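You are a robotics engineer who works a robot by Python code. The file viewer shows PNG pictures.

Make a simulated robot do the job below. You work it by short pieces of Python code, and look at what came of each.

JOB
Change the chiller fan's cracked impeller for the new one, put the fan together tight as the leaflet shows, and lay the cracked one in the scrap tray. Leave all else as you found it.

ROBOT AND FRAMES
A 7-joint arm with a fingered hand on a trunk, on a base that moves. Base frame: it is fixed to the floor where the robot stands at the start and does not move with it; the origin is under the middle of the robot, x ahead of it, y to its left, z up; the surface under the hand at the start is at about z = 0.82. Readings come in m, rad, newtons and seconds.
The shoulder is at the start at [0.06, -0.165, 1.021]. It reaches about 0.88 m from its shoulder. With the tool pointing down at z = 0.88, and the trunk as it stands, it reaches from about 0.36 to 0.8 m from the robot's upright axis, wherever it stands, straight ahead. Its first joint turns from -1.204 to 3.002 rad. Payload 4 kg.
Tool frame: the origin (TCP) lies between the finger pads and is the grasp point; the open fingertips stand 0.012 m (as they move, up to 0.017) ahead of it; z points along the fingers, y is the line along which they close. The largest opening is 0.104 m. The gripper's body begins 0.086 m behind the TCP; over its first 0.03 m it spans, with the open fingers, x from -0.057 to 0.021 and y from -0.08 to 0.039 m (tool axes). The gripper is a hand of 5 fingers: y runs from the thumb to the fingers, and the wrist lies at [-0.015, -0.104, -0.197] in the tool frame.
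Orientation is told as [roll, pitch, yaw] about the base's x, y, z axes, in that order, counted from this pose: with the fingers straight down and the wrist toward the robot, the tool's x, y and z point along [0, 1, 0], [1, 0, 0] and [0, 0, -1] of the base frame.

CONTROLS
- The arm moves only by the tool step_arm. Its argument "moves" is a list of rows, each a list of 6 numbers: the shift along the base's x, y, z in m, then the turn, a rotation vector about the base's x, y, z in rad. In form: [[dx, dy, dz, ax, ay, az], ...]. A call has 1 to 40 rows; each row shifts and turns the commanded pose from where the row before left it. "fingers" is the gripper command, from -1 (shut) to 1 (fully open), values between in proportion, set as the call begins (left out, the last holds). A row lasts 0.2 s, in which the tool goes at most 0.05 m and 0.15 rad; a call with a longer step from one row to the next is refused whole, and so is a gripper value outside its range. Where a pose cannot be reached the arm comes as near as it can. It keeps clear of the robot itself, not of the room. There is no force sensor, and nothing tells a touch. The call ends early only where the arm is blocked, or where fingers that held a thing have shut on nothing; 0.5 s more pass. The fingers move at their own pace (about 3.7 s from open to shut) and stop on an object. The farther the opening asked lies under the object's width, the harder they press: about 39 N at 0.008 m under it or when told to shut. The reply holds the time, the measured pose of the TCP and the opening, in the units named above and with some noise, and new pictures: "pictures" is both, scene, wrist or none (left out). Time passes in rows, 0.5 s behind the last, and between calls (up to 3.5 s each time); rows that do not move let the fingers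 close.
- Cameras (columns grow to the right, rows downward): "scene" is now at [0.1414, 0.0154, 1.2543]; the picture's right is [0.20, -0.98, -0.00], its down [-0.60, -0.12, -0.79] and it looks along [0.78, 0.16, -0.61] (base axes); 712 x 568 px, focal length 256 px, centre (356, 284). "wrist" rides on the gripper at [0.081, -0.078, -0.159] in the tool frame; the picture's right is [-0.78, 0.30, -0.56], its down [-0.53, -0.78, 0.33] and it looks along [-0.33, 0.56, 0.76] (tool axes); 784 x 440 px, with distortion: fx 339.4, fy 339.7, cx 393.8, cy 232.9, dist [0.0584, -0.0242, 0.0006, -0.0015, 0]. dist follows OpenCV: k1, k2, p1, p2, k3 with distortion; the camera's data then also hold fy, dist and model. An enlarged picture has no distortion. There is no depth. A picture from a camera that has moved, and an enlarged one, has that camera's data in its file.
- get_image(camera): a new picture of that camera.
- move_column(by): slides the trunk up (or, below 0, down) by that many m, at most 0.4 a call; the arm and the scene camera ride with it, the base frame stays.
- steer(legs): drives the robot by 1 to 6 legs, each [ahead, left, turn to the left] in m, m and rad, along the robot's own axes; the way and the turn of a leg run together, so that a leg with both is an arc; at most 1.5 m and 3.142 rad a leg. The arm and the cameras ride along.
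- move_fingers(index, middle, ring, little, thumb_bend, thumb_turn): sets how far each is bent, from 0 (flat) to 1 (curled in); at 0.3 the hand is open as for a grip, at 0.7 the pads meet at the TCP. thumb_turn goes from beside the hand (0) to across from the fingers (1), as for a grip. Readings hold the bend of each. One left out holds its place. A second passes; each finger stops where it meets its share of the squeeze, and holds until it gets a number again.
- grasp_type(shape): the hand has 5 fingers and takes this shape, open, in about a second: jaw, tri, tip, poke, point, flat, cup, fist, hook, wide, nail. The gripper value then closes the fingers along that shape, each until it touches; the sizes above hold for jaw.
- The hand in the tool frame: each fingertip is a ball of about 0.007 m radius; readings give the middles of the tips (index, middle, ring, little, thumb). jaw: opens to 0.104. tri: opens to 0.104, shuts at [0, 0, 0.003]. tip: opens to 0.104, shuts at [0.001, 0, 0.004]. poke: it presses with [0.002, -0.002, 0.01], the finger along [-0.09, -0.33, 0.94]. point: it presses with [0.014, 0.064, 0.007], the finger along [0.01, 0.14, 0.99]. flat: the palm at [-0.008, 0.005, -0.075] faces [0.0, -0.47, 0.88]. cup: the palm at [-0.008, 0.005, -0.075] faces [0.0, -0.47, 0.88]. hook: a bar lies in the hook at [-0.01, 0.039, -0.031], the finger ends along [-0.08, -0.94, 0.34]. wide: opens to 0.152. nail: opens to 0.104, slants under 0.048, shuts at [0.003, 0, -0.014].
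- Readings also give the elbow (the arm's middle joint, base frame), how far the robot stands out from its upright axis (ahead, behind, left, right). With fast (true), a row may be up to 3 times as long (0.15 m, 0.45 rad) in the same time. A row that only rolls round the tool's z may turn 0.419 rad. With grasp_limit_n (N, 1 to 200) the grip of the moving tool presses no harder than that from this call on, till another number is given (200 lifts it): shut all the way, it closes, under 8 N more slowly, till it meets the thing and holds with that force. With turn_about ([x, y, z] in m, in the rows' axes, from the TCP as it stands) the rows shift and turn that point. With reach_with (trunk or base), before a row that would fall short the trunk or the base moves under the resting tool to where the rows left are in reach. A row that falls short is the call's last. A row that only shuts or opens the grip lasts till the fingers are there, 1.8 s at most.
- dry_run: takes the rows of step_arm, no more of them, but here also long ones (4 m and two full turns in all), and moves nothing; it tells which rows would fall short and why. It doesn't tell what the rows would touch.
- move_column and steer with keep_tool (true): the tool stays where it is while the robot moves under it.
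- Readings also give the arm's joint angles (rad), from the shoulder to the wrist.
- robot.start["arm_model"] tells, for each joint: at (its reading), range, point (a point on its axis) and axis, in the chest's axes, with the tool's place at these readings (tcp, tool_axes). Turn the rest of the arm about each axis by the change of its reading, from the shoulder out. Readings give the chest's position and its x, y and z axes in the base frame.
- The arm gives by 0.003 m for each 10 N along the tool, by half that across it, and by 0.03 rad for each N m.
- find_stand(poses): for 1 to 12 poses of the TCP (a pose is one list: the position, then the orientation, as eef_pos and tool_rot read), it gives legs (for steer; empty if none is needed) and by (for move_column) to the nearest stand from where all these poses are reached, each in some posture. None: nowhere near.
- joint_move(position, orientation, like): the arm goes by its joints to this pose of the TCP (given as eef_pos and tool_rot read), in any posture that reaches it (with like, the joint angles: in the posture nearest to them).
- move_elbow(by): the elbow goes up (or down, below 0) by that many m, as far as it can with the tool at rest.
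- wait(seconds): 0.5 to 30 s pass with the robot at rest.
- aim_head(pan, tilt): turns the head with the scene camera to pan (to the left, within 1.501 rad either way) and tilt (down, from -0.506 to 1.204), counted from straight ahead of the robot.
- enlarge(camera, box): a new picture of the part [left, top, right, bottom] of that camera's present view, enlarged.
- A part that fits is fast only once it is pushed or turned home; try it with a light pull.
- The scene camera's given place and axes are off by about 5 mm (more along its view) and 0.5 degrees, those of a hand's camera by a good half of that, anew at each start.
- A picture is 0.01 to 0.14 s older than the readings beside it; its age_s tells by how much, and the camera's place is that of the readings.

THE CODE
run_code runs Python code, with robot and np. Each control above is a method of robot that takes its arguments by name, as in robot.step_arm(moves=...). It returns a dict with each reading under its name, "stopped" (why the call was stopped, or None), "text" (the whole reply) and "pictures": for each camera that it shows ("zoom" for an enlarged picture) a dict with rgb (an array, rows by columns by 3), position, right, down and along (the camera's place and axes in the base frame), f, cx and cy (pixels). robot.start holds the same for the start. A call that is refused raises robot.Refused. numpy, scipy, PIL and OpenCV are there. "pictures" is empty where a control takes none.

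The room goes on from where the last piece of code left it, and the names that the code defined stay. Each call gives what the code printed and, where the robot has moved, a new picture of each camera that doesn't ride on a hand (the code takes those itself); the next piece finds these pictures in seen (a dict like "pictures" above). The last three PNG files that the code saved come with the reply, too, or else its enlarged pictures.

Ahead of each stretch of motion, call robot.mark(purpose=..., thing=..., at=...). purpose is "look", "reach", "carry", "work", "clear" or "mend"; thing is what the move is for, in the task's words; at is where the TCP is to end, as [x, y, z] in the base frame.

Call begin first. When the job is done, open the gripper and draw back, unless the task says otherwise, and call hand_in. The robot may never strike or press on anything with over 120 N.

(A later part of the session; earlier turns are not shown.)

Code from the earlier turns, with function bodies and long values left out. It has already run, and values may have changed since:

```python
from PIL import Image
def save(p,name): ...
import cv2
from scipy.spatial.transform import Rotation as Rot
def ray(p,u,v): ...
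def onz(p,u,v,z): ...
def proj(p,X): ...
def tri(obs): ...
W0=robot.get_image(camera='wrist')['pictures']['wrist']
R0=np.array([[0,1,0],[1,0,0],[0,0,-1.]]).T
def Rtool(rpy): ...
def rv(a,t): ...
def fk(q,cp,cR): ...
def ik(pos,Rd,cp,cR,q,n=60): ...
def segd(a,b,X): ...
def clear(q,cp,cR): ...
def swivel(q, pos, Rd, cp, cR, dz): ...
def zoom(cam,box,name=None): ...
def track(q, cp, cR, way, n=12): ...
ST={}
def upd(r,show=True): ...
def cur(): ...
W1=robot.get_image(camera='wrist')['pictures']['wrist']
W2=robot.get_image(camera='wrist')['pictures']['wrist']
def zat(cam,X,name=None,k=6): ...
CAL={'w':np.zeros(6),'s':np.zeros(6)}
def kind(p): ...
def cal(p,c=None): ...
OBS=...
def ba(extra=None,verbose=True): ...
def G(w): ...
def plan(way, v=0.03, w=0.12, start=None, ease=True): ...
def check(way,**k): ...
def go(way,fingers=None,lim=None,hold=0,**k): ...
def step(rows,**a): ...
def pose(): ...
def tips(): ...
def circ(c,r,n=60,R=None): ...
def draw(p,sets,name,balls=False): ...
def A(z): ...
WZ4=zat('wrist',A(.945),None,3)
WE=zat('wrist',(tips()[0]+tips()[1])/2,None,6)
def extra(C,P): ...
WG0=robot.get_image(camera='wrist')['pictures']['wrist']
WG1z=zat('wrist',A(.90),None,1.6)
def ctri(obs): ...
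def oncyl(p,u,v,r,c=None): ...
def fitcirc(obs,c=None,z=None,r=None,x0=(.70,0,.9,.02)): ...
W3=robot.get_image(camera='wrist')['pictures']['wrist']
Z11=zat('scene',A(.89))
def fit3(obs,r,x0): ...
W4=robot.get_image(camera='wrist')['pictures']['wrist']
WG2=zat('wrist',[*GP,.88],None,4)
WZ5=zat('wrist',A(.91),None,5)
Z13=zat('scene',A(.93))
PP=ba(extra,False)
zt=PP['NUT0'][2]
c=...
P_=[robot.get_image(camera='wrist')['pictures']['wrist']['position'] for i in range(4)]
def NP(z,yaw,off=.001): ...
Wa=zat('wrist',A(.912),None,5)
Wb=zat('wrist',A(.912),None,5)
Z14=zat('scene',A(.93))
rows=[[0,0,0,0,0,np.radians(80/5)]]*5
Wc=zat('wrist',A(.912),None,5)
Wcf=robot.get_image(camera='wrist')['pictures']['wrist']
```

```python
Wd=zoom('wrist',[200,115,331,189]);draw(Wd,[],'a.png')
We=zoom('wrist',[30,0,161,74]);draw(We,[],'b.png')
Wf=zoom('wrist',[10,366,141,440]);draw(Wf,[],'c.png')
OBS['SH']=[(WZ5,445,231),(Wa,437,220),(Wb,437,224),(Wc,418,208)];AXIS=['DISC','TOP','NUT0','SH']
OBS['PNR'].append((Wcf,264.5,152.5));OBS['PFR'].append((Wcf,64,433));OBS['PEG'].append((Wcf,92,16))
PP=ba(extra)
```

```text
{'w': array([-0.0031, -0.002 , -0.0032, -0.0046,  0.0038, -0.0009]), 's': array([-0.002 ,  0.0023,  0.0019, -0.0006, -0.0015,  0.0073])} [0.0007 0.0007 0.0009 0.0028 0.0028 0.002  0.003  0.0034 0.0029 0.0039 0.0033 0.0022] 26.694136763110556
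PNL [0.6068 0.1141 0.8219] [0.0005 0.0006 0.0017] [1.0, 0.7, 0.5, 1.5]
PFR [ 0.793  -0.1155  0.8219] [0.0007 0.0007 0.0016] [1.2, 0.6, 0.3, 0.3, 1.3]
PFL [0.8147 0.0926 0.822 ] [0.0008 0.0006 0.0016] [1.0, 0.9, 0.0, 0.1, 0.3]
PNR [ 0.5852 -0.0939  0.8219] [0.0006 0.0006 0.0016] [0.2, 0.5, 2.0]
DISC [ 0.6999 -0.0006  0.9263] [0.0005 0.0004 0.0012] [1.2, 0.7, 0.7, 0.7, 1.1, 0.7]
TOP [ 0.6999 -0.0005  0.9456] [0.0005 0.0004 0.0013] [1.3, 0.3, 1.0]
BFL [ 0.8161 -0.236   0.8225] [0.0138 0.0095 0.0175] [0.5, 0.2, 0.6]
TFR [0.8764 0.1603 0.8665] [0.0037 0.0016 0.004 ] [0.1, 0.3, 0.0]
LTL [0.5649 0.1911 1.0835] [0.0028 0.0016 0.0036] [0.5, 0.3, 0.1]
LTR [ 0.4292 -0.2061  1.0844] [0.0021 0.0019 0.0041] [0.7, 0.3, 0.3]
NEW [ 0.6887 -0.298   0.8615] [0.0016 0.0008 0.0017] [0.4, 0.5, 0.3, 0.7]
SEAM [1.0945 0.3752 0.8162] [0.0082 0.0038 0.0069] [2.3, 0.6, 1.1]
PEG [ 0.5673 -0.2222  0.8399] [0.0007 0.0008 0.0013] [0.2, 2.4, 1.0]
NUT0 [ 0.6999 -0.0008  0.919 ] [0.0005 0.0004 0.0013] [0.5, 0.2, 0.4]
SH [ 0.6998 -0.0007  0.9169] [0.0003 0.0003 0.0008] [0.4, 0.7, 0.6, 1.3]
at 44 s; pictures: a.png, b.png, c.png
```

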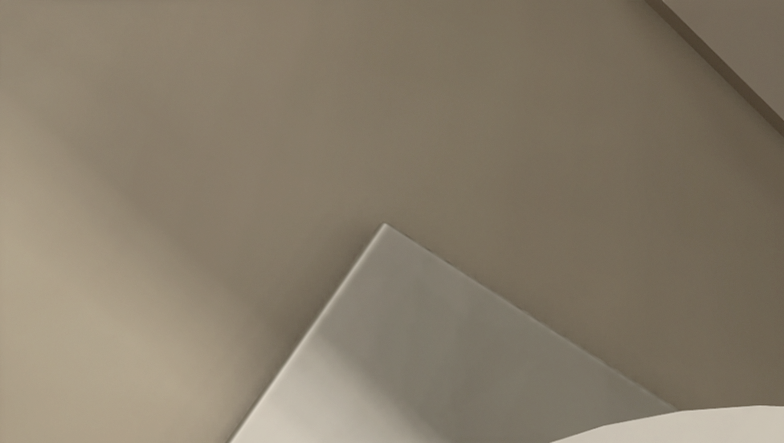

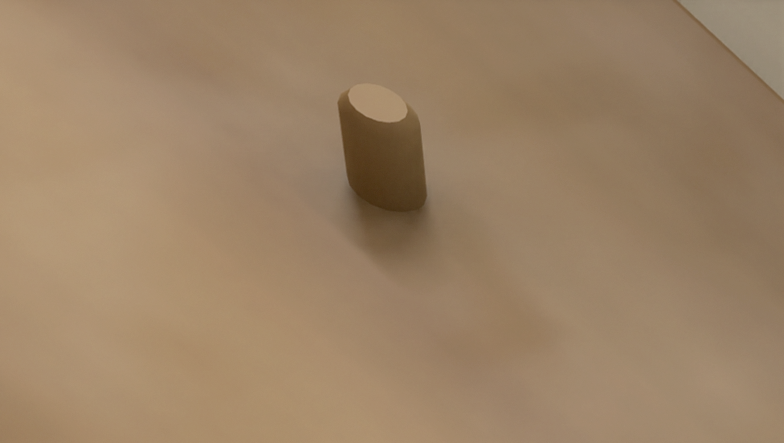

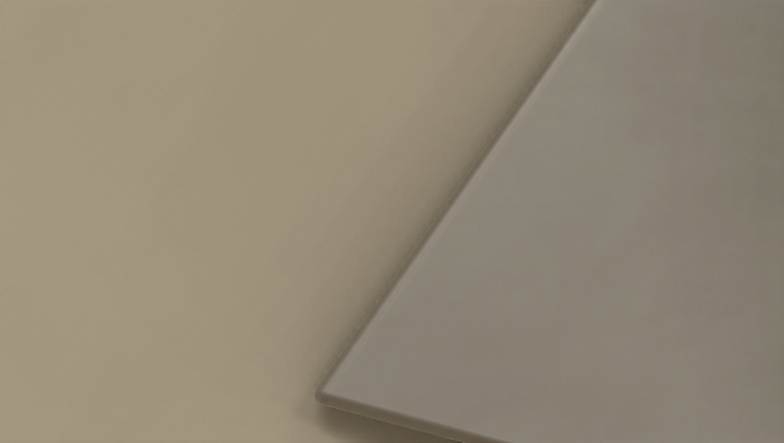

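```python
OBS['PNR'][-1]=(Wd,385,224);OBS['PFR'][-1]=(Wf,316,396);OBS['PEG'][-1]=(We,377.5,103)
PP=ba(extra,False);AXY=np.array([.6998,-.0004])
def prof(n):
    w=np.ones(n);w[0]=.45;w[1]=.8;w[-1]=.55;return w/w.sum()
def turn(deg,dz=0,n=10,dxy=(0,0),**a):
    w=prof(n) if deg>0 else prof(n)[::-1]
    return step([[dxy[0]*k,dxy[1]*k,dz*k,0,0,np.radians(deg)*k] for k in w],**a)
def gap(p):
    hsv=cv2.cvtColor(cv2.GaussianBlur(np.array(p['rgb']).astype(np.uint8),(3,3),0),cv2.COLOR_RGB2HSV).astype(int)
    blue=((hsv[...,0]>95)&(hsv[...,0]<125)&(hsv[...,1]>70)).astype(np.uint8)
    n,l,s,_=cv2.connectedComponentsWithStats(blue);i=1+np.argmax(s[1:,4]);x0=s[i,0]
    ys=np.nonzero((l==i)[:,x0:x0+2].any(1))[0];y=int(ys.mean())
    gold=(hsv[...,0]>10)&(hsv[...,0]<30)&(hsv[...,1]>165)
    xs=[x0+np.argmax(gold[yy,x0:]) for yy in range(y-35,y+15)]
    return x0,y,float(np.mean(xs))-x0
print([gap(p) for p in(Wa,Wb,Wc)])
def crop(p,box=(180,40,620,400)):
    im=np.array(p['rgb']).astype(float);im=(255*(im/255)**.7).astype(np.uint8);return im[box[1]:box[3],box[0]:box[2]]
def sheet(ps,name,cols=3,box=(180,40,620,400)):
    ims=[crop(p,box) for p in ps]
    while len(ims)%cols:ims.append(ims[0]*0)
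    Image.fromarray(np.vstack([np.hstack(ims[i:i+cols]) for i in range(0,len(ims),cols)])).save(name)
TOT=136;shots=[]
try:
    robot.dry_run(moves=[[0,0,.0002,0,0,-.3]])
except Exception as e: print(e)
def unstroke(dzb=0,dzf=0):
    global TOT
    step([[0]*6],fingers=G(.040))
    turn(-136,dzb,9)
    step([[0]*6],fingers=G(.021))
    shots.append(zat('wrist',A(.912),None,5))
    turn(136,dzf,11);TOT+=136
    shots.append(zat('wrist',A(.912),None,5));print(TOT,gap(shots[-2]),gap(shots[-1]),ST['fingertips'])
unstroke();unstroke()
sheet(shots,'a.png',2)
```

```text
[(268, 242, 21.120000000000005), (268, 246, 20.95999999999998), (249, 228, 21.30000000000001)]
t 45.9 stop None pos [0.6992, 0.0002, 0.9189] rot [0.001, -0.001, 3.003] w 0.0402 q [1.18, 0.602, -1.707, 0.499, 1.972, -1.717, -2.777] clr 0.112
t 49.5 stop None pos [0.6971, -0.0007, 0.9185] rot [-0.001, 0.0, 0.627] w 0.0402 q [1.314, 1.213, -2.042, 1.574, 0.977, -0.25, 0.604] clr 0.043
t 51.0 stop None pos [0.6978, -0.0006, 0.9192] rot [-0.001, -0.002, 0.627] w 0.022 q [1.312, 1.213, -2.04, 1.574, 0.974, -0.248, 0.606] clr 0.043
t 54.1 stop None pos [0.6992, -0.002, 0.9186] rot [-0.003, -0.009, 2.999] w 0.0229 q [1.18, 0.597, -1.71, 0.485, 1.983, -1.724, -2.784] clr 0.112
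272 (263, 231, 22.939999999999998) (269, 236, 23.779999999999973) [[0.0075, 0.0157, 0.0044], [-0.0096, 0.0169, 0.0026], [-0.025, -0.005, -0.0657], [-0.0376, -0.0062, -0.0699], [0.0007, -0.0195, 0.003]]
t 56.2 stop None pos [0.6974, -0.0006, 0.9202] rot [-0.002, -0.004, 2.998] w 0.0399 q [1.182, 0.609, -1.71, 0.513, 1.981, -1.712, -2.768] clr 0.113
t 59.5 stop None pos [0.6977, -0.0001, 0.9198] rot [0.005, 0.0, 0.631] w 0.0399 q [1.304, 1.213, -2.025, 1.569, 1.023, -0.251, 0.555] clr 0.043
t 60.8 stop None pos [0.6973, 0.0002, 0.918] rot [0.006, -0.001, 0.631] w 0.0221 q [1.3, 1.213, -2.023, 1.567, 1.019, -0.251, 0.559] clr 0.043
t 63.8 stop None pos [0.6998, 0.0, 0.9189] rot [-0.007, -0.006, 2.996] w 0.022 q [1.161, 0.599, -1.639, 0.483, 1.925, -1.735, -2.779] clr 0.109
408 (272, 236, 24.54000000000002) (270, 246, 26.060000000000002) [[0.0093, 0.0171, 0.004], [-0.0089, 0.0177, 0.004], [-0.0253, -0.0064, -0.0616], [-0.0371, -0.0059, -0.0673], [0.0009, -0.0206, 0.0025]]
at 64 s; pictures: scene, a.png
```

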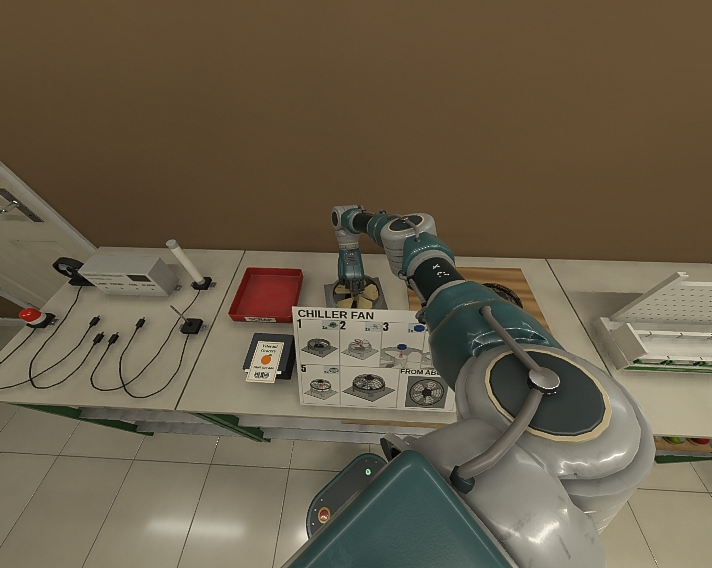

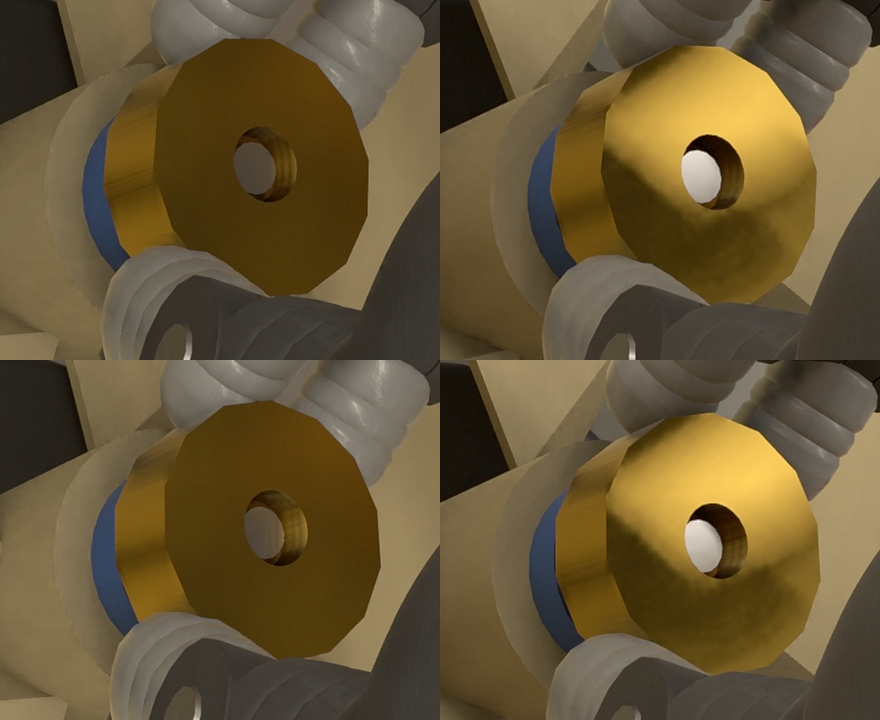

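```python
def quiet(fn,*a,**k):
    import io,contextlib
    b=io.StringIO()
    with contextlib.redirect_stdout(b): r=fn(*a,**k)
    if r['stopped']: print(b.getvalue());raise RuntimeError(r['stopped'])
    return r
def unstroke(dzb=0,dzf=0):
    global TOT
    quiet(step,[[0]*6],fingers=G(.040))
    quiet(turn,-136,dzb,9)
    quiet(step,[[0]*6],fingers=G(.021))
    shots.append(zat('wrist',A(.912),None,5));z0=ST['eef_pos'][2]
    quiet(turn,136,dzf,11);TOT+=136
    shots.append(zat('wrist',A(.912),None,5));g0,g1=gap(shots[-2])[2],gap(shots[-1])[2]
    print(TOT,'gap %.1f %.1f'%(g0,g1),z0,ST['eef_pos'],ST['tool_rot'],ST['gripper_width'],tips()[[0,1,4],2])
    return g1-g0
shots=[]
for i in range(3):
    d=unstroke(-.0018 if i else 0,.0023)
    if d>5:break
sheet(shots,'a.png',2)
```

```text
544 gap 26.7 27.2 0.9178 [0.6989, -0.0012, 0.9197] [-0.004, -0.004, 3.001] 0.0211 [0.9159 0.9167 0.9149]
680 gap 28.6 28.0 0.9194 [0.6993, 0.0011, 0.9219] [-0.003, -0.007, 2.996] 0.0227 [0.9174 0.9181 0.9186]
816 gap 30.0 31.7 0.9194 [0.7004, -0.0016, 0.9207] [-0.005, -0.008, 3.0] 0.0225 [0.9179 0.9172 0.9175]
at 92 s; pictures: scene, a.png
```

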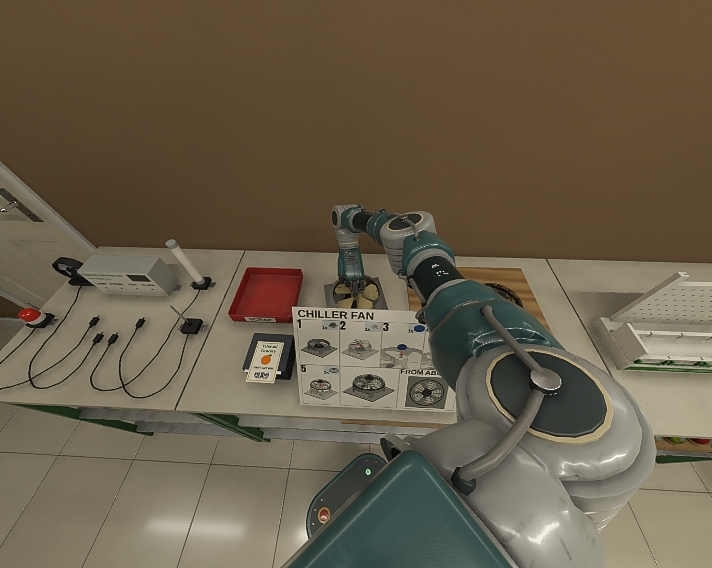

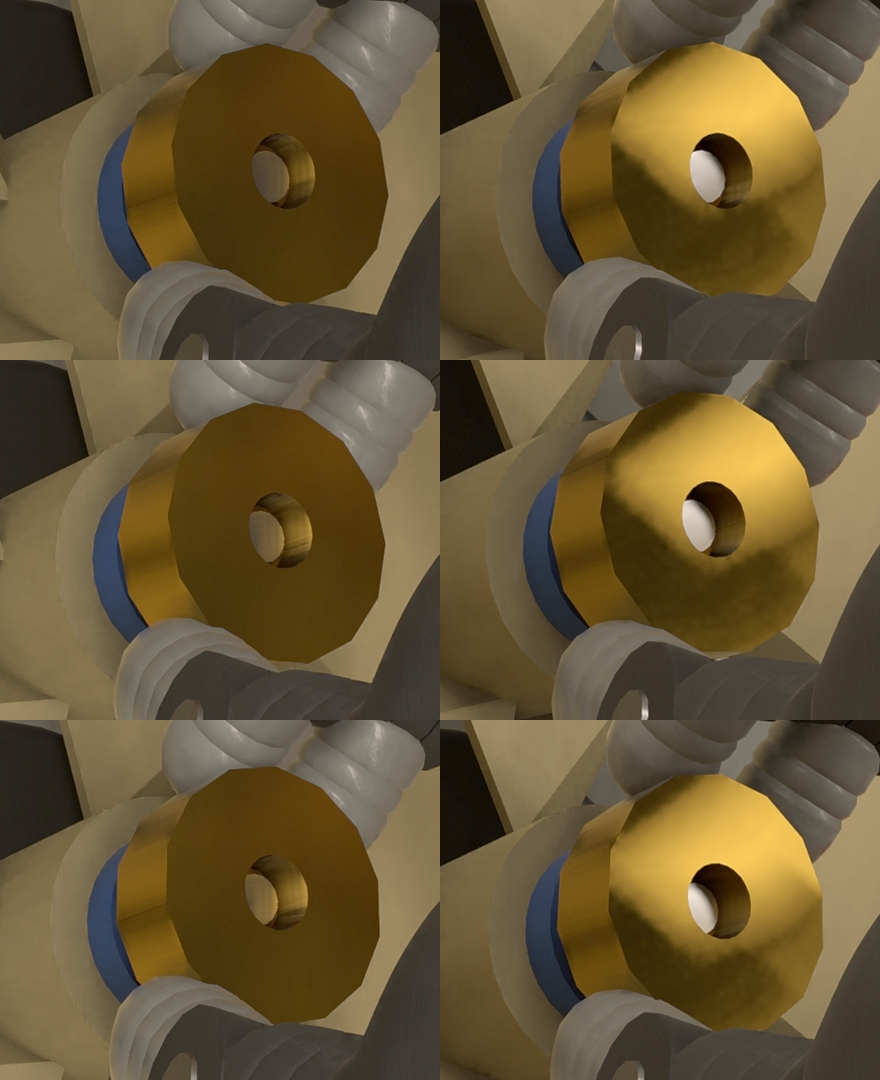

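```python
shots=[]
for i in range(4):
    d=unstroke(-.0023,.0027)
    if d>5:break
sheet(shots[-4:],'a.png',2)
```

```text
952 gap 33.2 34.1 0.921 [0.6987, -0.0009, 0.9203] [-0.008, -0.003, 2.999] 0.021 [0.9162 0.9162 0.9172]
1088 gap 34.4 36.0 0.92 [0.6999, -0.0015, 0.9205] [-0.007, -0.006, 2.996] 0.023 [0.9177 0.917  0.9178]
1224 gap 36.7 37.5 0.9195 [0.6995, 0.0001, 0.923] [-0.006, -0.008, 2.999] 0.0228 [0.9191 0.9196 0.9203]
1360 gap 37.6 39.7 0.92 [0.6999, -0.0022, 0.9224] [-0.008, -0.005, 2.999] 0.0223 [0.9188 0.9197 0.9195]
at 132 s; pictures: scene, a.png
```

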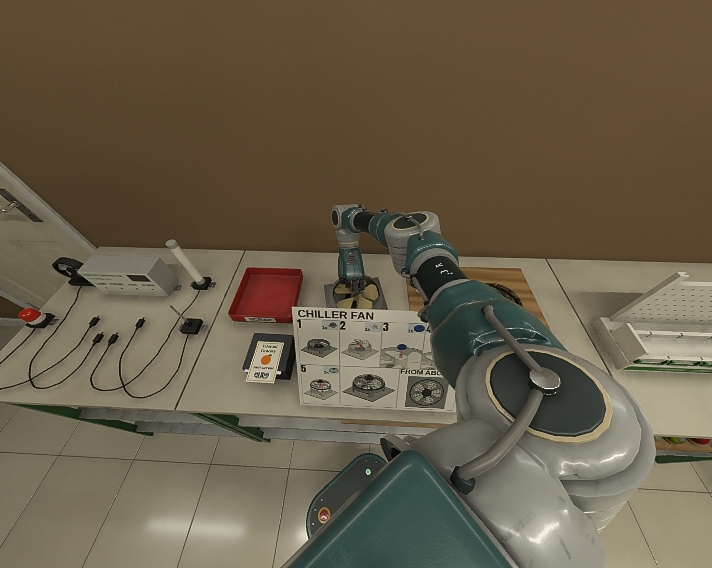

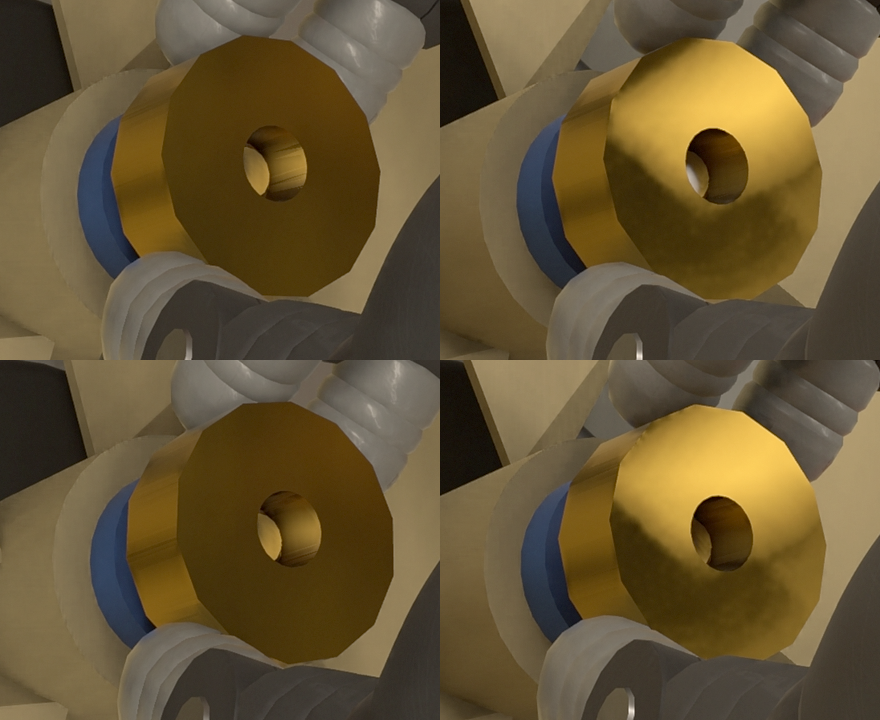

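```python
shots=[]
for i in range(4):
    d=unstroke(-.0012 if i==0 else -.0022,.0027)
    if d>4.5:break
sheet(shots[-4:],'a.png',2)
```

```text
1496 gap 38.7 44.3 0.9227 [0.698, -0.0012, 0.9251] [0.002, -0.002, 3.001] 0.0213 [0.9208 0.9202 0.9221]
at 141 s; pictures: scene, a.png
```

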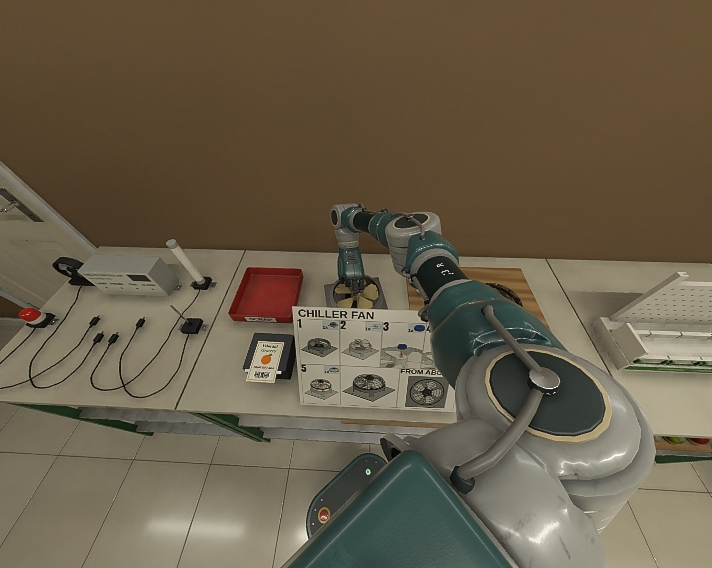

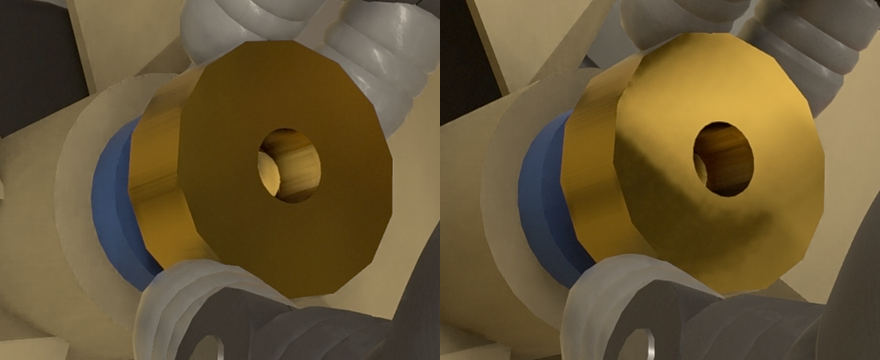

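```python
step([[0,0,.0015,0,0,.02]]*3)
shots.append(zat('wrist',A(.915),None,5));print(gap(shots[-1]),ST['fingertips']);sheet(shots[-2:],'a.png',2)
```

```text
t 141.7 stop None pos [0.6985, 0.0001, 0.93] rot [0.002, -0.005, 3.058] w 0.0233 q [1.189, 0.62, -1.676, 0.552, 1.918, -1.74, -2.786] clr 0.118
(254, 232, 66.57999999999998) [[0.0089, 0.0159, 0.0036], [-0.0086, 0.0168, 0.0043], [-0.0251, -0.0054, -0.0603], [-0.0373, -0.008, -0.065], [-0.0002, -0.022, 0.0031]]
at 142 s; pictures: scene, a.png
```

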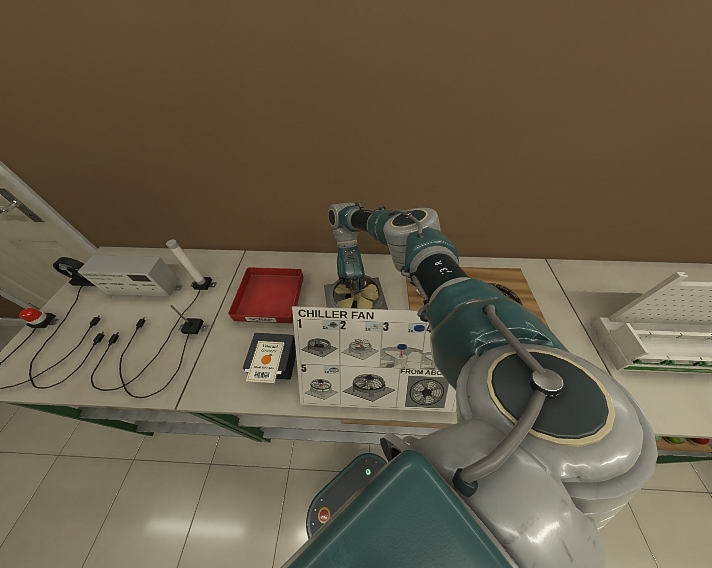

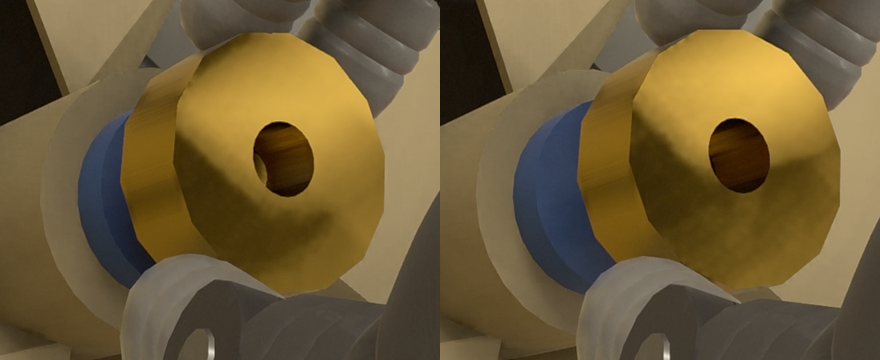

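```python
NUTP=np.array([.765,-.168]);SPP=np.array([.70,-.153])
way=[(A(.945),172),([.70,-.03,.97],130),([.735,-.13,.95],55),([*NUTP,.89],24),([*NUTP,.842],22)]
check(way,v=.03,w=.145)
check([(A(.945),172),([.70,-.03,.97],130),([.70,-.13,.95],55),([*SPP,.89],28),([*SPP,.83],28)],v=.03,w=.145);
check(way+[([*NUTP,.828],22)],v=.03,w=.145);
```

```text
rows 22 model clr 0.068 err 0.0002 [ 0.7864  1.0856 -1.5195  0.8409  2.4731 -0.3032 -0.9511] | dry: every row is in reach
rows 22 model clr 0.045 err 0.0002 [ 0.6117  1.2115 -1.4159  1.1211  2.4804 -0.1912 -1.0515] | dry: every row is in reach
rows 22 model clr 0.057 err 0.0002 [ 0.7423  1.0418 -1.4644  0.7725  2.5064 -0.3211 -1.0169] | dry: every row is in reach
at 142 s; pictures: scene
```

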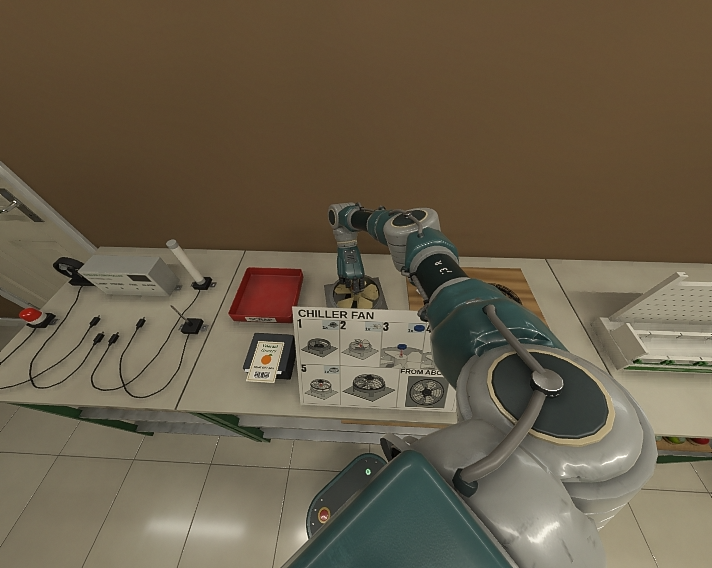

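```python
robot.mark(purpose='carry',thing='nut',at=[*NUTP,.831])
way=[(A(.945),172),([.70,-.03,.965],130),([.735,-.13,.945],60),([*NUTP,.89],31),([*NUTP,.840],30)]
go(way,v=.03,w=.14);print(ST['fingertips'])
Wg=zat('wrist',[*NUTP,.83],None,4);draw(Wg,[circ([*NUTP,.82],.015,24)],'a.png')
Z15=zat('scene',[.72,-.10,.86]);draw(Z15,[circ([*NUTP,.82],.015,12),circ([*SPP,.82],.0125,12)],'b.png')
Wh=zat('wrist',A(.905),None,6);draw(Wh,[],'c.png')
```

```text
t 147.2 stop None pos [0.7658, -0.1687, 0.839] rot [-0.002, 0.002, 0.528] w 0.0212 q [0.714, 1.047, -1.337, 0.75, 2.456, -0.456, -1.154] clr 0.060
[[0.0089, 0.0159, 0.0036], [-0.0083, 0.0177, 0.004], [-0.0251, -0.0054, -0.0603], [-0.0367, -0.0071, -0.0662], [0.0005, -0.0226, 0.003]]
at 147 s; pictures: scene, a.png, b.png, c.png
```

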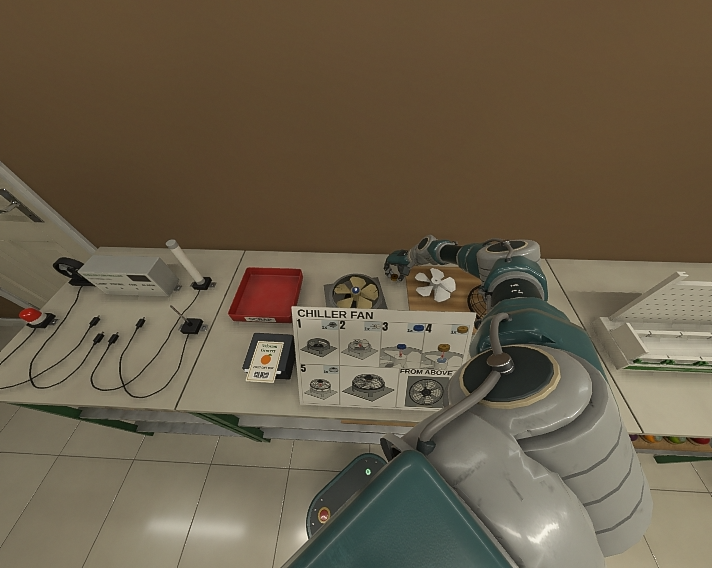

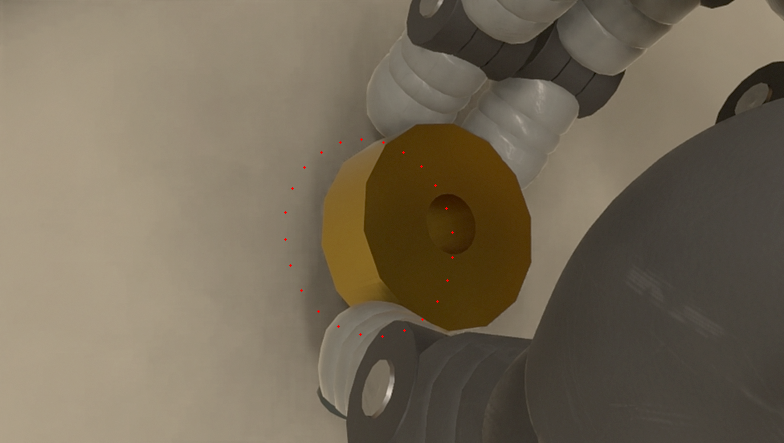

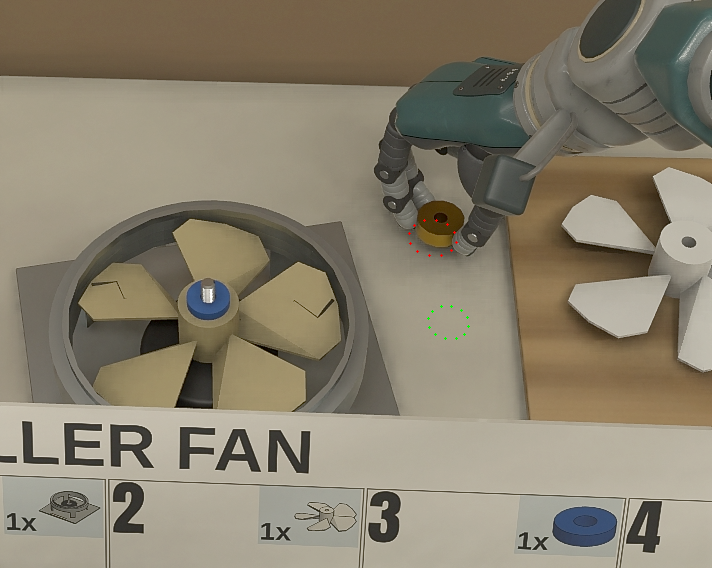

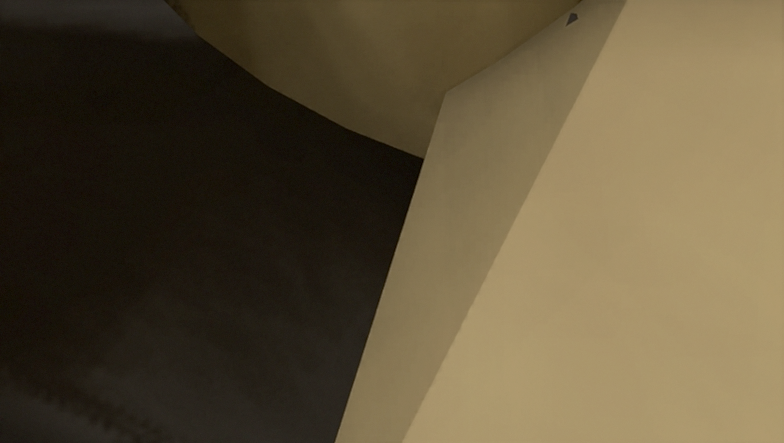

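```python
step([[0,0,-.004,0,0,0],[0,0,-.003,0,0,0],[0,0,-.002,0,0,0]]);print(ST['fingertips'])
robot.mark(purpose='clear',thing='nut',at=[*NUTP,.88])
step([[0]*6],fingers=G(.040));print(ST['fingertips'])
WNUT=zat('wrist',[*NUTP,.83],None,5);draw(WNUT,[circ([*NUTP,.82],.015,24)],'a.png');NUT_POSE=pose()
robot.mark(purpose='reach',thing='blue spacer',at=list(A(.911)))
way=[([*NUTP,.88],31),([.74,-.12,.935],45),([.703,-.012,.95],64),(A(.935),66),(A(.918),66)]
go(way,v=.03)
Wi=zat('wrist',A(.908),None,5);draw(Wi,[circ(A(.9078),.0125,30),circ(A(.899),.017,30),circ(A(.917),.003,12)],'b.png',True)
Z16=zat('scene',A(.92));draw(Z16,[],'c.png')
```

```text
t 148.3 stop None pos [0.766, -0.1681, 0.8325] rot [0.0, 0.0, 0.528] w 0.0228 q [0.698, 1.021, -1.311, 0.705, 2.468, -0.469, -1.187] clr 0.054
[[0.0089, 0.0159, 0.0036], [-0.009, 0.0181, 0.0043], [-0.025, -0.005, -0.0627], [-0.0368, -0.0055, -0.0673], [0.0009, -0.0207, 0.0027]]
t 149.8 stop None pos [0.7651, -0.1683, 0.8314] rot [-0.002, 0.002, 0.528] w 0.044 q [0.698, 1.019, -1.312, 0.705, 2.466, -0.469, -1.187] clr 0.053
[[0.0081, 0.0322, 0.0044], [-0.0089, 0.027, 0.0038], [-0.0258, -0.0073, -0.0564], [-0.0355, -0.0081, -0.0635], [0.0002, -0.0292, 0.0035]]
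t 150.3 stop stopped in row 1: the held thing left the tool; the commanded pose is now the measured one pos [0.763, -0.1694, 0.8406] rot [-0.001, 0.002, 0.529] w 0.0387 q [0.709, 1.058, -1.333, 0.768, 2.442, -0.45, -1.141] clr 0.061
at 150 s; pictures: scene, a.png, b.png, c.png
```

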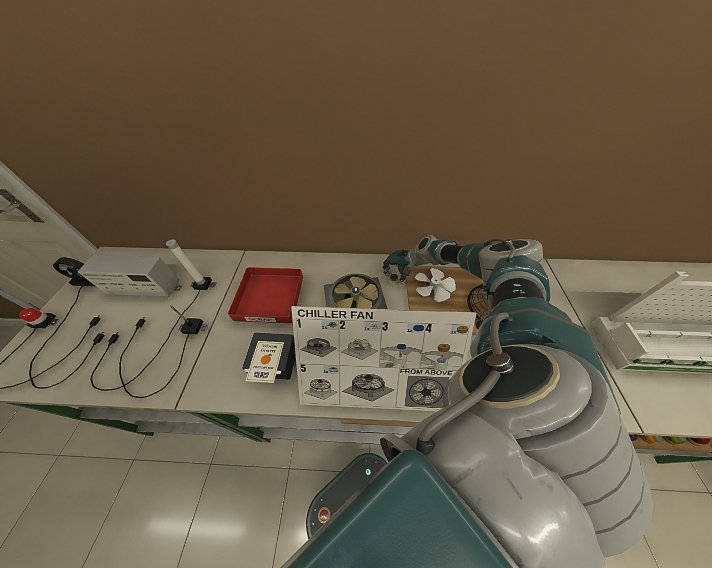

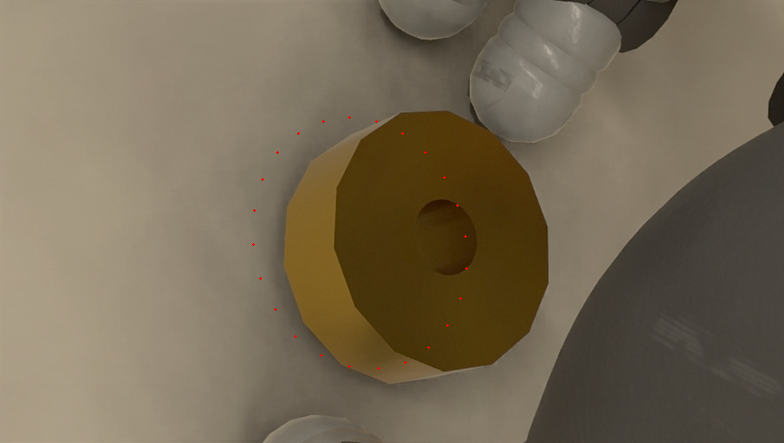

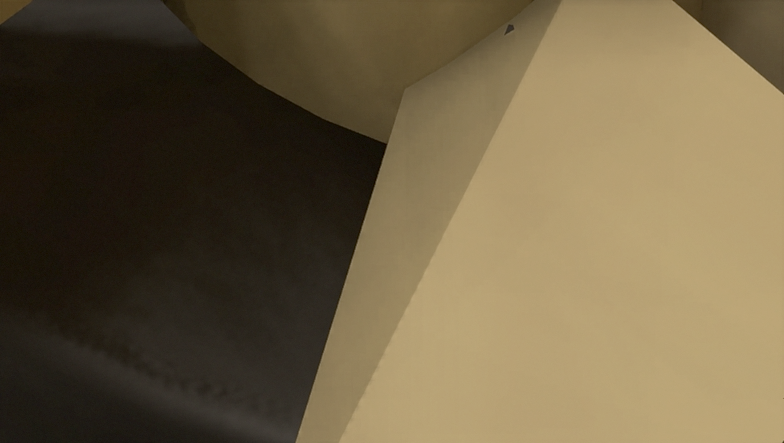

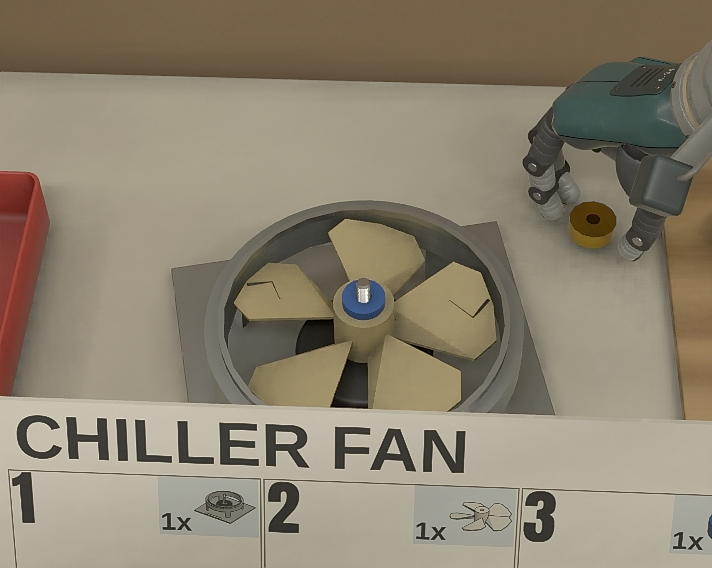

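```python
nt=fitcirc([(WNUT,[(399,113),(447,111),(528,174),(548,228),(549,283),(529,333),(492,365),(444,371),(396,352),(355,306),(334,247),(337,188),(361,141)])],r=.015,x0=(.765,-.168,.83,.015));print(nt)
print(fitcirc([(WNUT,[(284,264),(287,206),(311,161),(303,321),(343,366),(389,383)])],c=nt[0][:2],r=.015,x0=(.765,-.168,.82,.015)))
print(onz(cal(Z16),593,219,nt[0][2]))
NUTP=nt[0][:2].copy()
way=[([.763,-.169,.88],31),([.74,-.12,.935],45),([.703,-.012,.95],64),(A(.935),66),(A(.918),66)]
go(way,v=.03,fingers=G(.038));print(ST['fingertips'])
Wi=zat('wrist',A(.908),None,5);draw(Wi,[circ(A(.9078),.0125,30),circ(A(.899),.017,30),circ(A(.917),.003,12)],'b.png',True)
Z16=zat('scene',A(.92));draw(Z16,[],'c.png')
```

```text
(array([ 0.766 , -0.1712,  0.8335,  0.015 ]), array([ 0.1, -0.1, -0. , -0. ,  0.1,  0. ,  0. , -0.1, -0. , -0. ,  0.1,  0. , -0. ]))
(array([ 0.766 , -0.1712,  0.8223,  0.015 ]), array([-0. ,  0.1,  0.1, -0. ,  0. , -0.1]))
[ 0.7683 -0.1715  0.8335]
t 153.0 stop None pos [0.7002, 0.0005, 0.9194] rot [-0.004, 0.001, 1.152] w 0.0381 q [0.929, 1.182, -1.466, 1.351, 2.072, -0.569, -1.042] clr 0.067
[[0.0087, 0.026, 0.0042], [-0.0093, 0.0256, 0.0043], [-0.0244, -0.0069, -0.0552], [-0.0363, -0.0077, -0.0621], [0.0006, -0.0275, 0.0034]]
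at 153 s; pictures: scene, b.png, c.png
```

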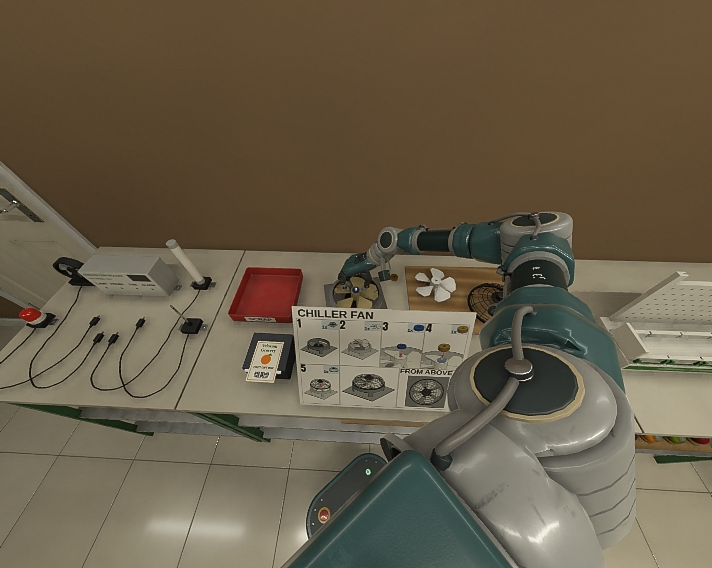

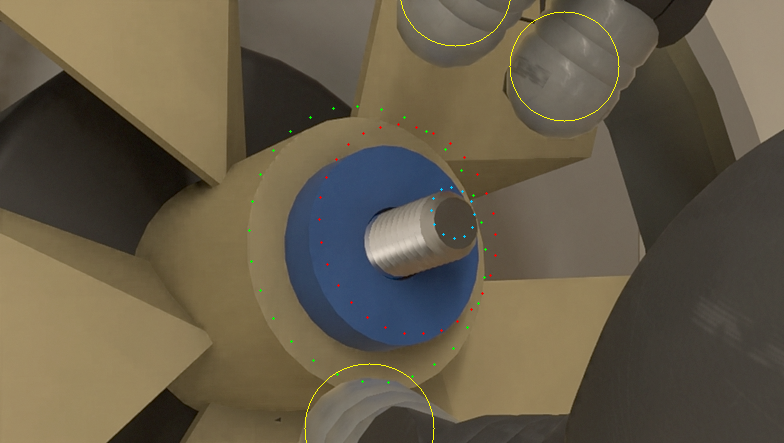

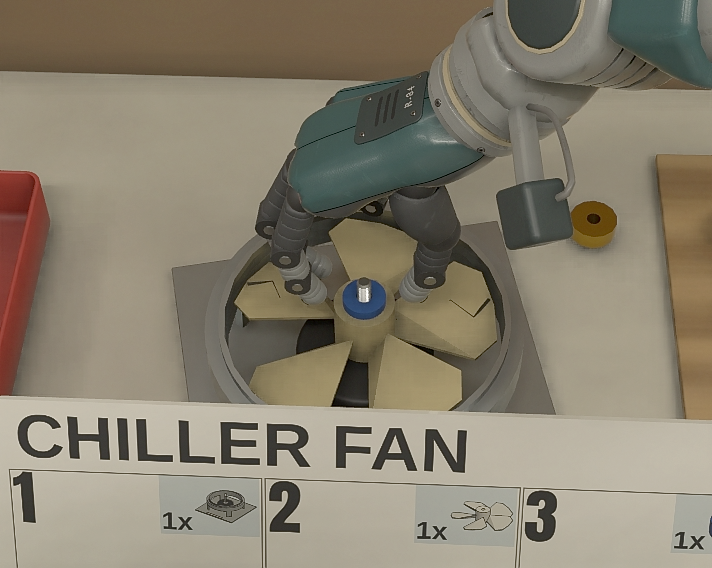

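```python
def camR(p):
    R=np.array([p['right'],p['down'],p['along']],float).T;U,_,Vt=np.linalg.svd(R);return U@Vt
pairs=[(W0,[0.6172,-0.1062,1.0193],[0,.002,.001]),(W1,[0.6138,-0.1077,1.0187],[.004,-.003,.001]),(W2,[0.6859,-0.0054,1.0192],[.001,.005,.784]),(WZ4,[0.6995,0.0017,0.9532],[.004,.002,.784]),(WG0,[0.6995,-0.001,0.9414],[-.002,-.009,.784]),(WG1z,[0.7005,0.0006,0.954],[0,-.01,.784]),(W3,[0.5511,-0.4573,0.9054],[-.005,.001,.146]),(W4,[0.551,-0.4568,0.8869],[-.003,-.005,.14]),(WG2,[0.551,-0.4592,0.8847],[-.001,-.003,.139]),(WZ5,[0.7008,0.0018,0.9352],[.001,.005,.696]),(Wa,[0.6973,0.0018,0.9188],[-.001,0,.631]),(Wb,[0.6988,-0.0005,0.9203],[-.001,-.007,1.604]),(Wc,[0.6998,-0.0019,0.9196],[-.004,-.001,3.004]),(Wg,[0.7658,-0.1687,0.839],[-.002,.002,.528]),(WNUT,[0.7651,-0.1683,0.8314],[-.002,.002,.528]),(Wi,[0.7002,0.0005,0.9194],[-.004,.001,1.152])]
T=[];RR=[]
for p,x,e in pairs:
    R=Rtool(e);T.append(R.T@(np.array(p['position'])-x));RR.append(R.T@camR(p))
T=np.array(T);print(T.mean(0),T.std(0));RM=Rot.from_matrix(np.array(RR)).mean();print((Rot.from_matrix(np.array(RR))*RM.inv()).as_rotvec().std(0))
TM=T.mean(0);RM=RM.as_matrix()
def tcp_of(p):
    R=camR(p)@RM.T;return np.array(p['position'])-R@TM,R
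for p,x,e in pairs:print(x,tcp_of(p)[0],Rot.from_matrix(tcp_of(p)[1]@R0.T).as_euler('xyz'))
hub=fitcirc([(Wi,[(247,250),(262,185),(300,137),(360,116),(420,138),(485,275),(460,355),(275,335),(325,380)])],r=.017);print('hub',hub)
hub=fitcirc([(Wi,[(247,250),(262,185),(300,137),(360,116),(420,138),(485,275),(460,355),(275,335),(325,380)])],z=.899);print('hub',hub)
c=hub[0][:2]
print('sp top',fitcirc([(Wi,[(309,230),(330,170),(385,146),(440,170),(479,262),(460,325),(410,346),(340,313)])],c=c))
print('sp top',fitcirc([(Wi,[(309,230),(330,170),(385,146),(440,170),(479,262),(460,325),(410,346),(340,313)])],z=.905))
print('sp bot',fitcirc([(Wi,[(285,240),(300,186),(305,310),(345,343)])],c=c,r=.0125))
print('shaft top',oncyl(Wi,455,222,0,c)[0])
```

```text
[ 0.0804 -0.0786 -0.1588] [0.0009 0.001  0.0008]
[0.0017 0.0013 0.0015]
[0.6172, -0.1062, 1.0193] [ 0.6166 -0.1068  1.0167] [ 0.0022  0.001  -0.0014]
[0.6138, -0.1077, 1.0187] [ 0.6138 -0.108   1.0186] [ 0.0051 -0.0013  0.002 ]
[0.6859, -0.0054, 1.0192] [ 0.6854 -0.0051  1.0193] [0.0012 0.0034 0.7809]
[0.6995, 0.0017, 0.9532] [0.7008 0.0014 0.953 ] [0.0014 0.0014 0.7853]
[0.6995, -0.001, 0.9414] [ 0.6995 -0.0003  0.9415] [-0.0022 -0.0092  0.7859]
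[0.7005, 0.0006, 0.954] [0.7001 0.0008 0.9551] [-0.002  -0.0094  0.7857]
[0.5511, -0.4573, 0.9054] [ 0.5527 -0.4571  0.9051] [-0.006   0.0041  0.1454]
[0.551, -0.4568, 0.8869] [ 0.5521 -0.4581  0.8874] [-0.0031 -0.0045  0.1384]
[0.551, -0.4592, 0.8847] [ 0.5523 -0.4591  0.8855] [-0.002  -0.0022  0.1376]
[0.7008, 0.0018, 0.9352] [0.7003 0.0017 0.9347] [-0.0006  0.0049  0.6964]
[0.6973, 0.0018, 0.9188] [0.6967 0.001  0.919 ] [-0.0002  0.0034  0.6313]
[0.6988, -0.0005, 0.9203] [ 0.6972 -0.0005  0.9195] [-0.0007 -0.0075  1.6055]
[0.6998, -0.0019, 0.9196] [ 0.6998 -0.0039  0.9199] [-0.0026 -0.0046  3.0031]
[0.7658, -0.1687, 0.839] [ 0.7654 -0.1683  0.8398] [-0.0016  0.0022  0.5291]
[0.7651, -0.1683, 0.8314] [ 0.7655 -0.1694  0.8319] [-0.0002  0.0012  0.5287]
[0.7002, 0.0005, 0.9194] [ 0.7001 -0.0016  0.9197] [-0.0037 -0.0009  1.152 ]
hub (array([ 0.6996, -0.002 ,  0.8993,  0.017 ]), array([ 0.2, -0.2, -0.2,  0.2, -0. , -0.1,  0.2,  0.1, -0.2]))
hub (array([ 0.6998, -0.002 ,  0.899 ,  0.017 ]), array([ 0.2, -0.2, -0.2,  0.2, -0. , -0.1,  0.2,  0.1, -0.2]))
sp top (array([ 0.6998, -0.002 ,  0.9048,  0.0121]), array([ 0.1,  0.3, -0. , -0.3, -0.1,  0.5, -0.1, -0.4]))
sp top (array([ 0.6997, -0.002 ,  0.905 ,  0.0121]), array([ 0.1,  0.3,  0. , -0.3, -0.1,  0.5, -0.1, -0.4]))
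sp bot (array([ 0.6998, -0.002 ,  0.8998,  0.0125]), array([ 0.1,  0.3, -0. , -0.5]))
shaft top [ 0.6997 -0.0016  0.9175]
at 153 s; pictures: none, as the robot has not moved
```

```python
def tw(p,x):
    t,R=tcp_of(p);return t+np.array(x,float)@R.T
def wt(p,X):
    t,R=tcp_of(p);return (np.array(X,float)-t)@R
Wj=zat('wrist',tw(Wi,[0,.026,.004]),None,6)
TIPOBS=[(WE,352,194,tw(WE,[0.009,0.0328,0.0038])),(WE,477,283,tw(WE,[-0.0091,0.0329,0.0046])),(Wi,560,84,tw(Wi,[-0.0093,0.0256,0.0043]))]
OBS['SH']+=[(Wi,455,222),(Z16,363,283)]
PP=ba(extra,False);print(CAL,PP['SH'],PP['NEW'],PP['PNL'])
def draw(p,sets,name,balls=False):
    im=np.array(p['rgb']).astype(float);im=(255*(im/255)**.7).astype(np.uint8).copy();pc=cal(p)
    cols=[(255,0,0),(0,255,0),(0,200,255),(255,0,255),(255,255,0),(255,255,255)]
    for i,X in enumerate(sets):
        for u,v in proj(pc,np.array(X,float)):
            if abs(u)<3000 and abs(v)<3000:cv2.circle(im,(int(round(u)),int(round(v))),1,cols[i%6],-1)
    if balls:
        for X in (tw(p,ST['fingertips']) if kind(p)=='w' else tips())[[0,1,4]]:
            u,v=proj(pc,X)[0];cv2.circle(im,(int(round(u)),int(round(v))),int(.007*p['f']/((X-pc['position'])@pc['along'])),(255,255,0),1)
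    Image.fromarray(im).save(name)
draw(Wj,[],'a.png',True)
hub=fitcirc([(Wi,[(247,250),(262,185),(300,137),(360,116),(420,138),(485,275),(460,355),(275,335),(325,380)])],r=.017);print('hub',hub,wt(Wi,hub[0][:3]))
X=onz(cal(Wi),455,222,PP['SH'][2]);print(X,wt(Wi,X))
```

```text
{'w': array([-0.0023, -0.002 , -0.0038, -0.0043,  0.0041, -0.0012]), 's': array([-0.0016,  0.0011,  0.0015, -0.0008, -0.0015,  0.0079])} [ 0.7    -0.0011  0.9181] [ 0.6888 -0.2984  0.8624] [0.6069 0.1139 0.8228]
hub (array([ 0.6997, -0.0021,  0.9005,  0.017 ]), array([ 0.2, -0.2, -0.2,  0.2, -0. , -0.1,  0.2,  0.1, -0.2])) [ 0.0002 -0.0006  0.0191]
[ 0.7002 -0.0015  0.9181] [-0.0001  0.0001  0.0015]
at 153 s; pictures: a.png
```

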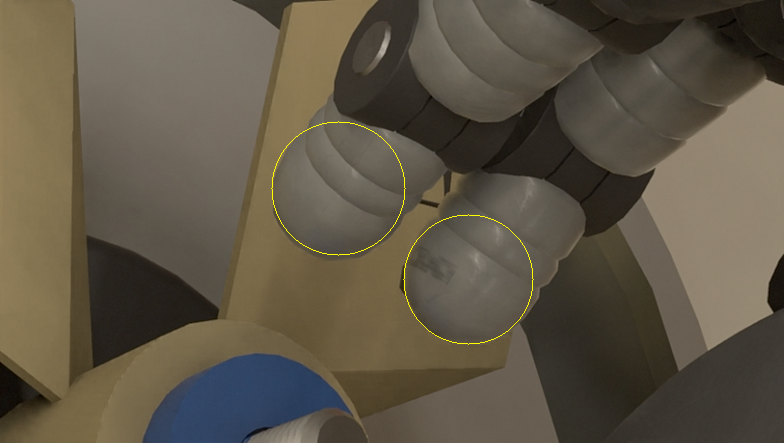

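```python
AXY=PP['SH'][:2].copy()
step([[0,0,-.005,0,0,0],[0,0,-.0037,0,0,0]])
step([[0]*6],fingers=G(.012),grasp_limit_n=8);print(ST['fingertips'])
Wk=zat('wrist',A(.908),None,5);draw(Wk,[circ(A(.906),.012,30),circ(A(.90),.017,30)],'a.png',True)
Z17=zat('scene',A(.92));draw(Z17,[],'b.png')
```

```text
t 154.6 stop None pos [0.7015, 0.0008, 0.909] rot [-0.005, 0.001, 1.15] w 0.0381 q [0.906, 1.166, -1.457, 1.328, 2.086, -0.559, -1.068] clr 0.068
t 155.7 stop None pos [0.7, 0.0002, 0.9107] rot [-0.005, -0.001, 1.15] w 0.0192 q [0.906, 1.166, -1.457, 1.328, 2.086, -0.559, -1.068] clr 0.068
[[0.0084, 0.015, 0.0042], [-0.009, 0.0171, 0.0038], [-0.0255, -0.0062, -0.0595], [-0.0357, -0.0068, -0.066], [0.0007, -0.0171, 0.0035]]
at 156 s; pictures: scene, a.png, b.png
```

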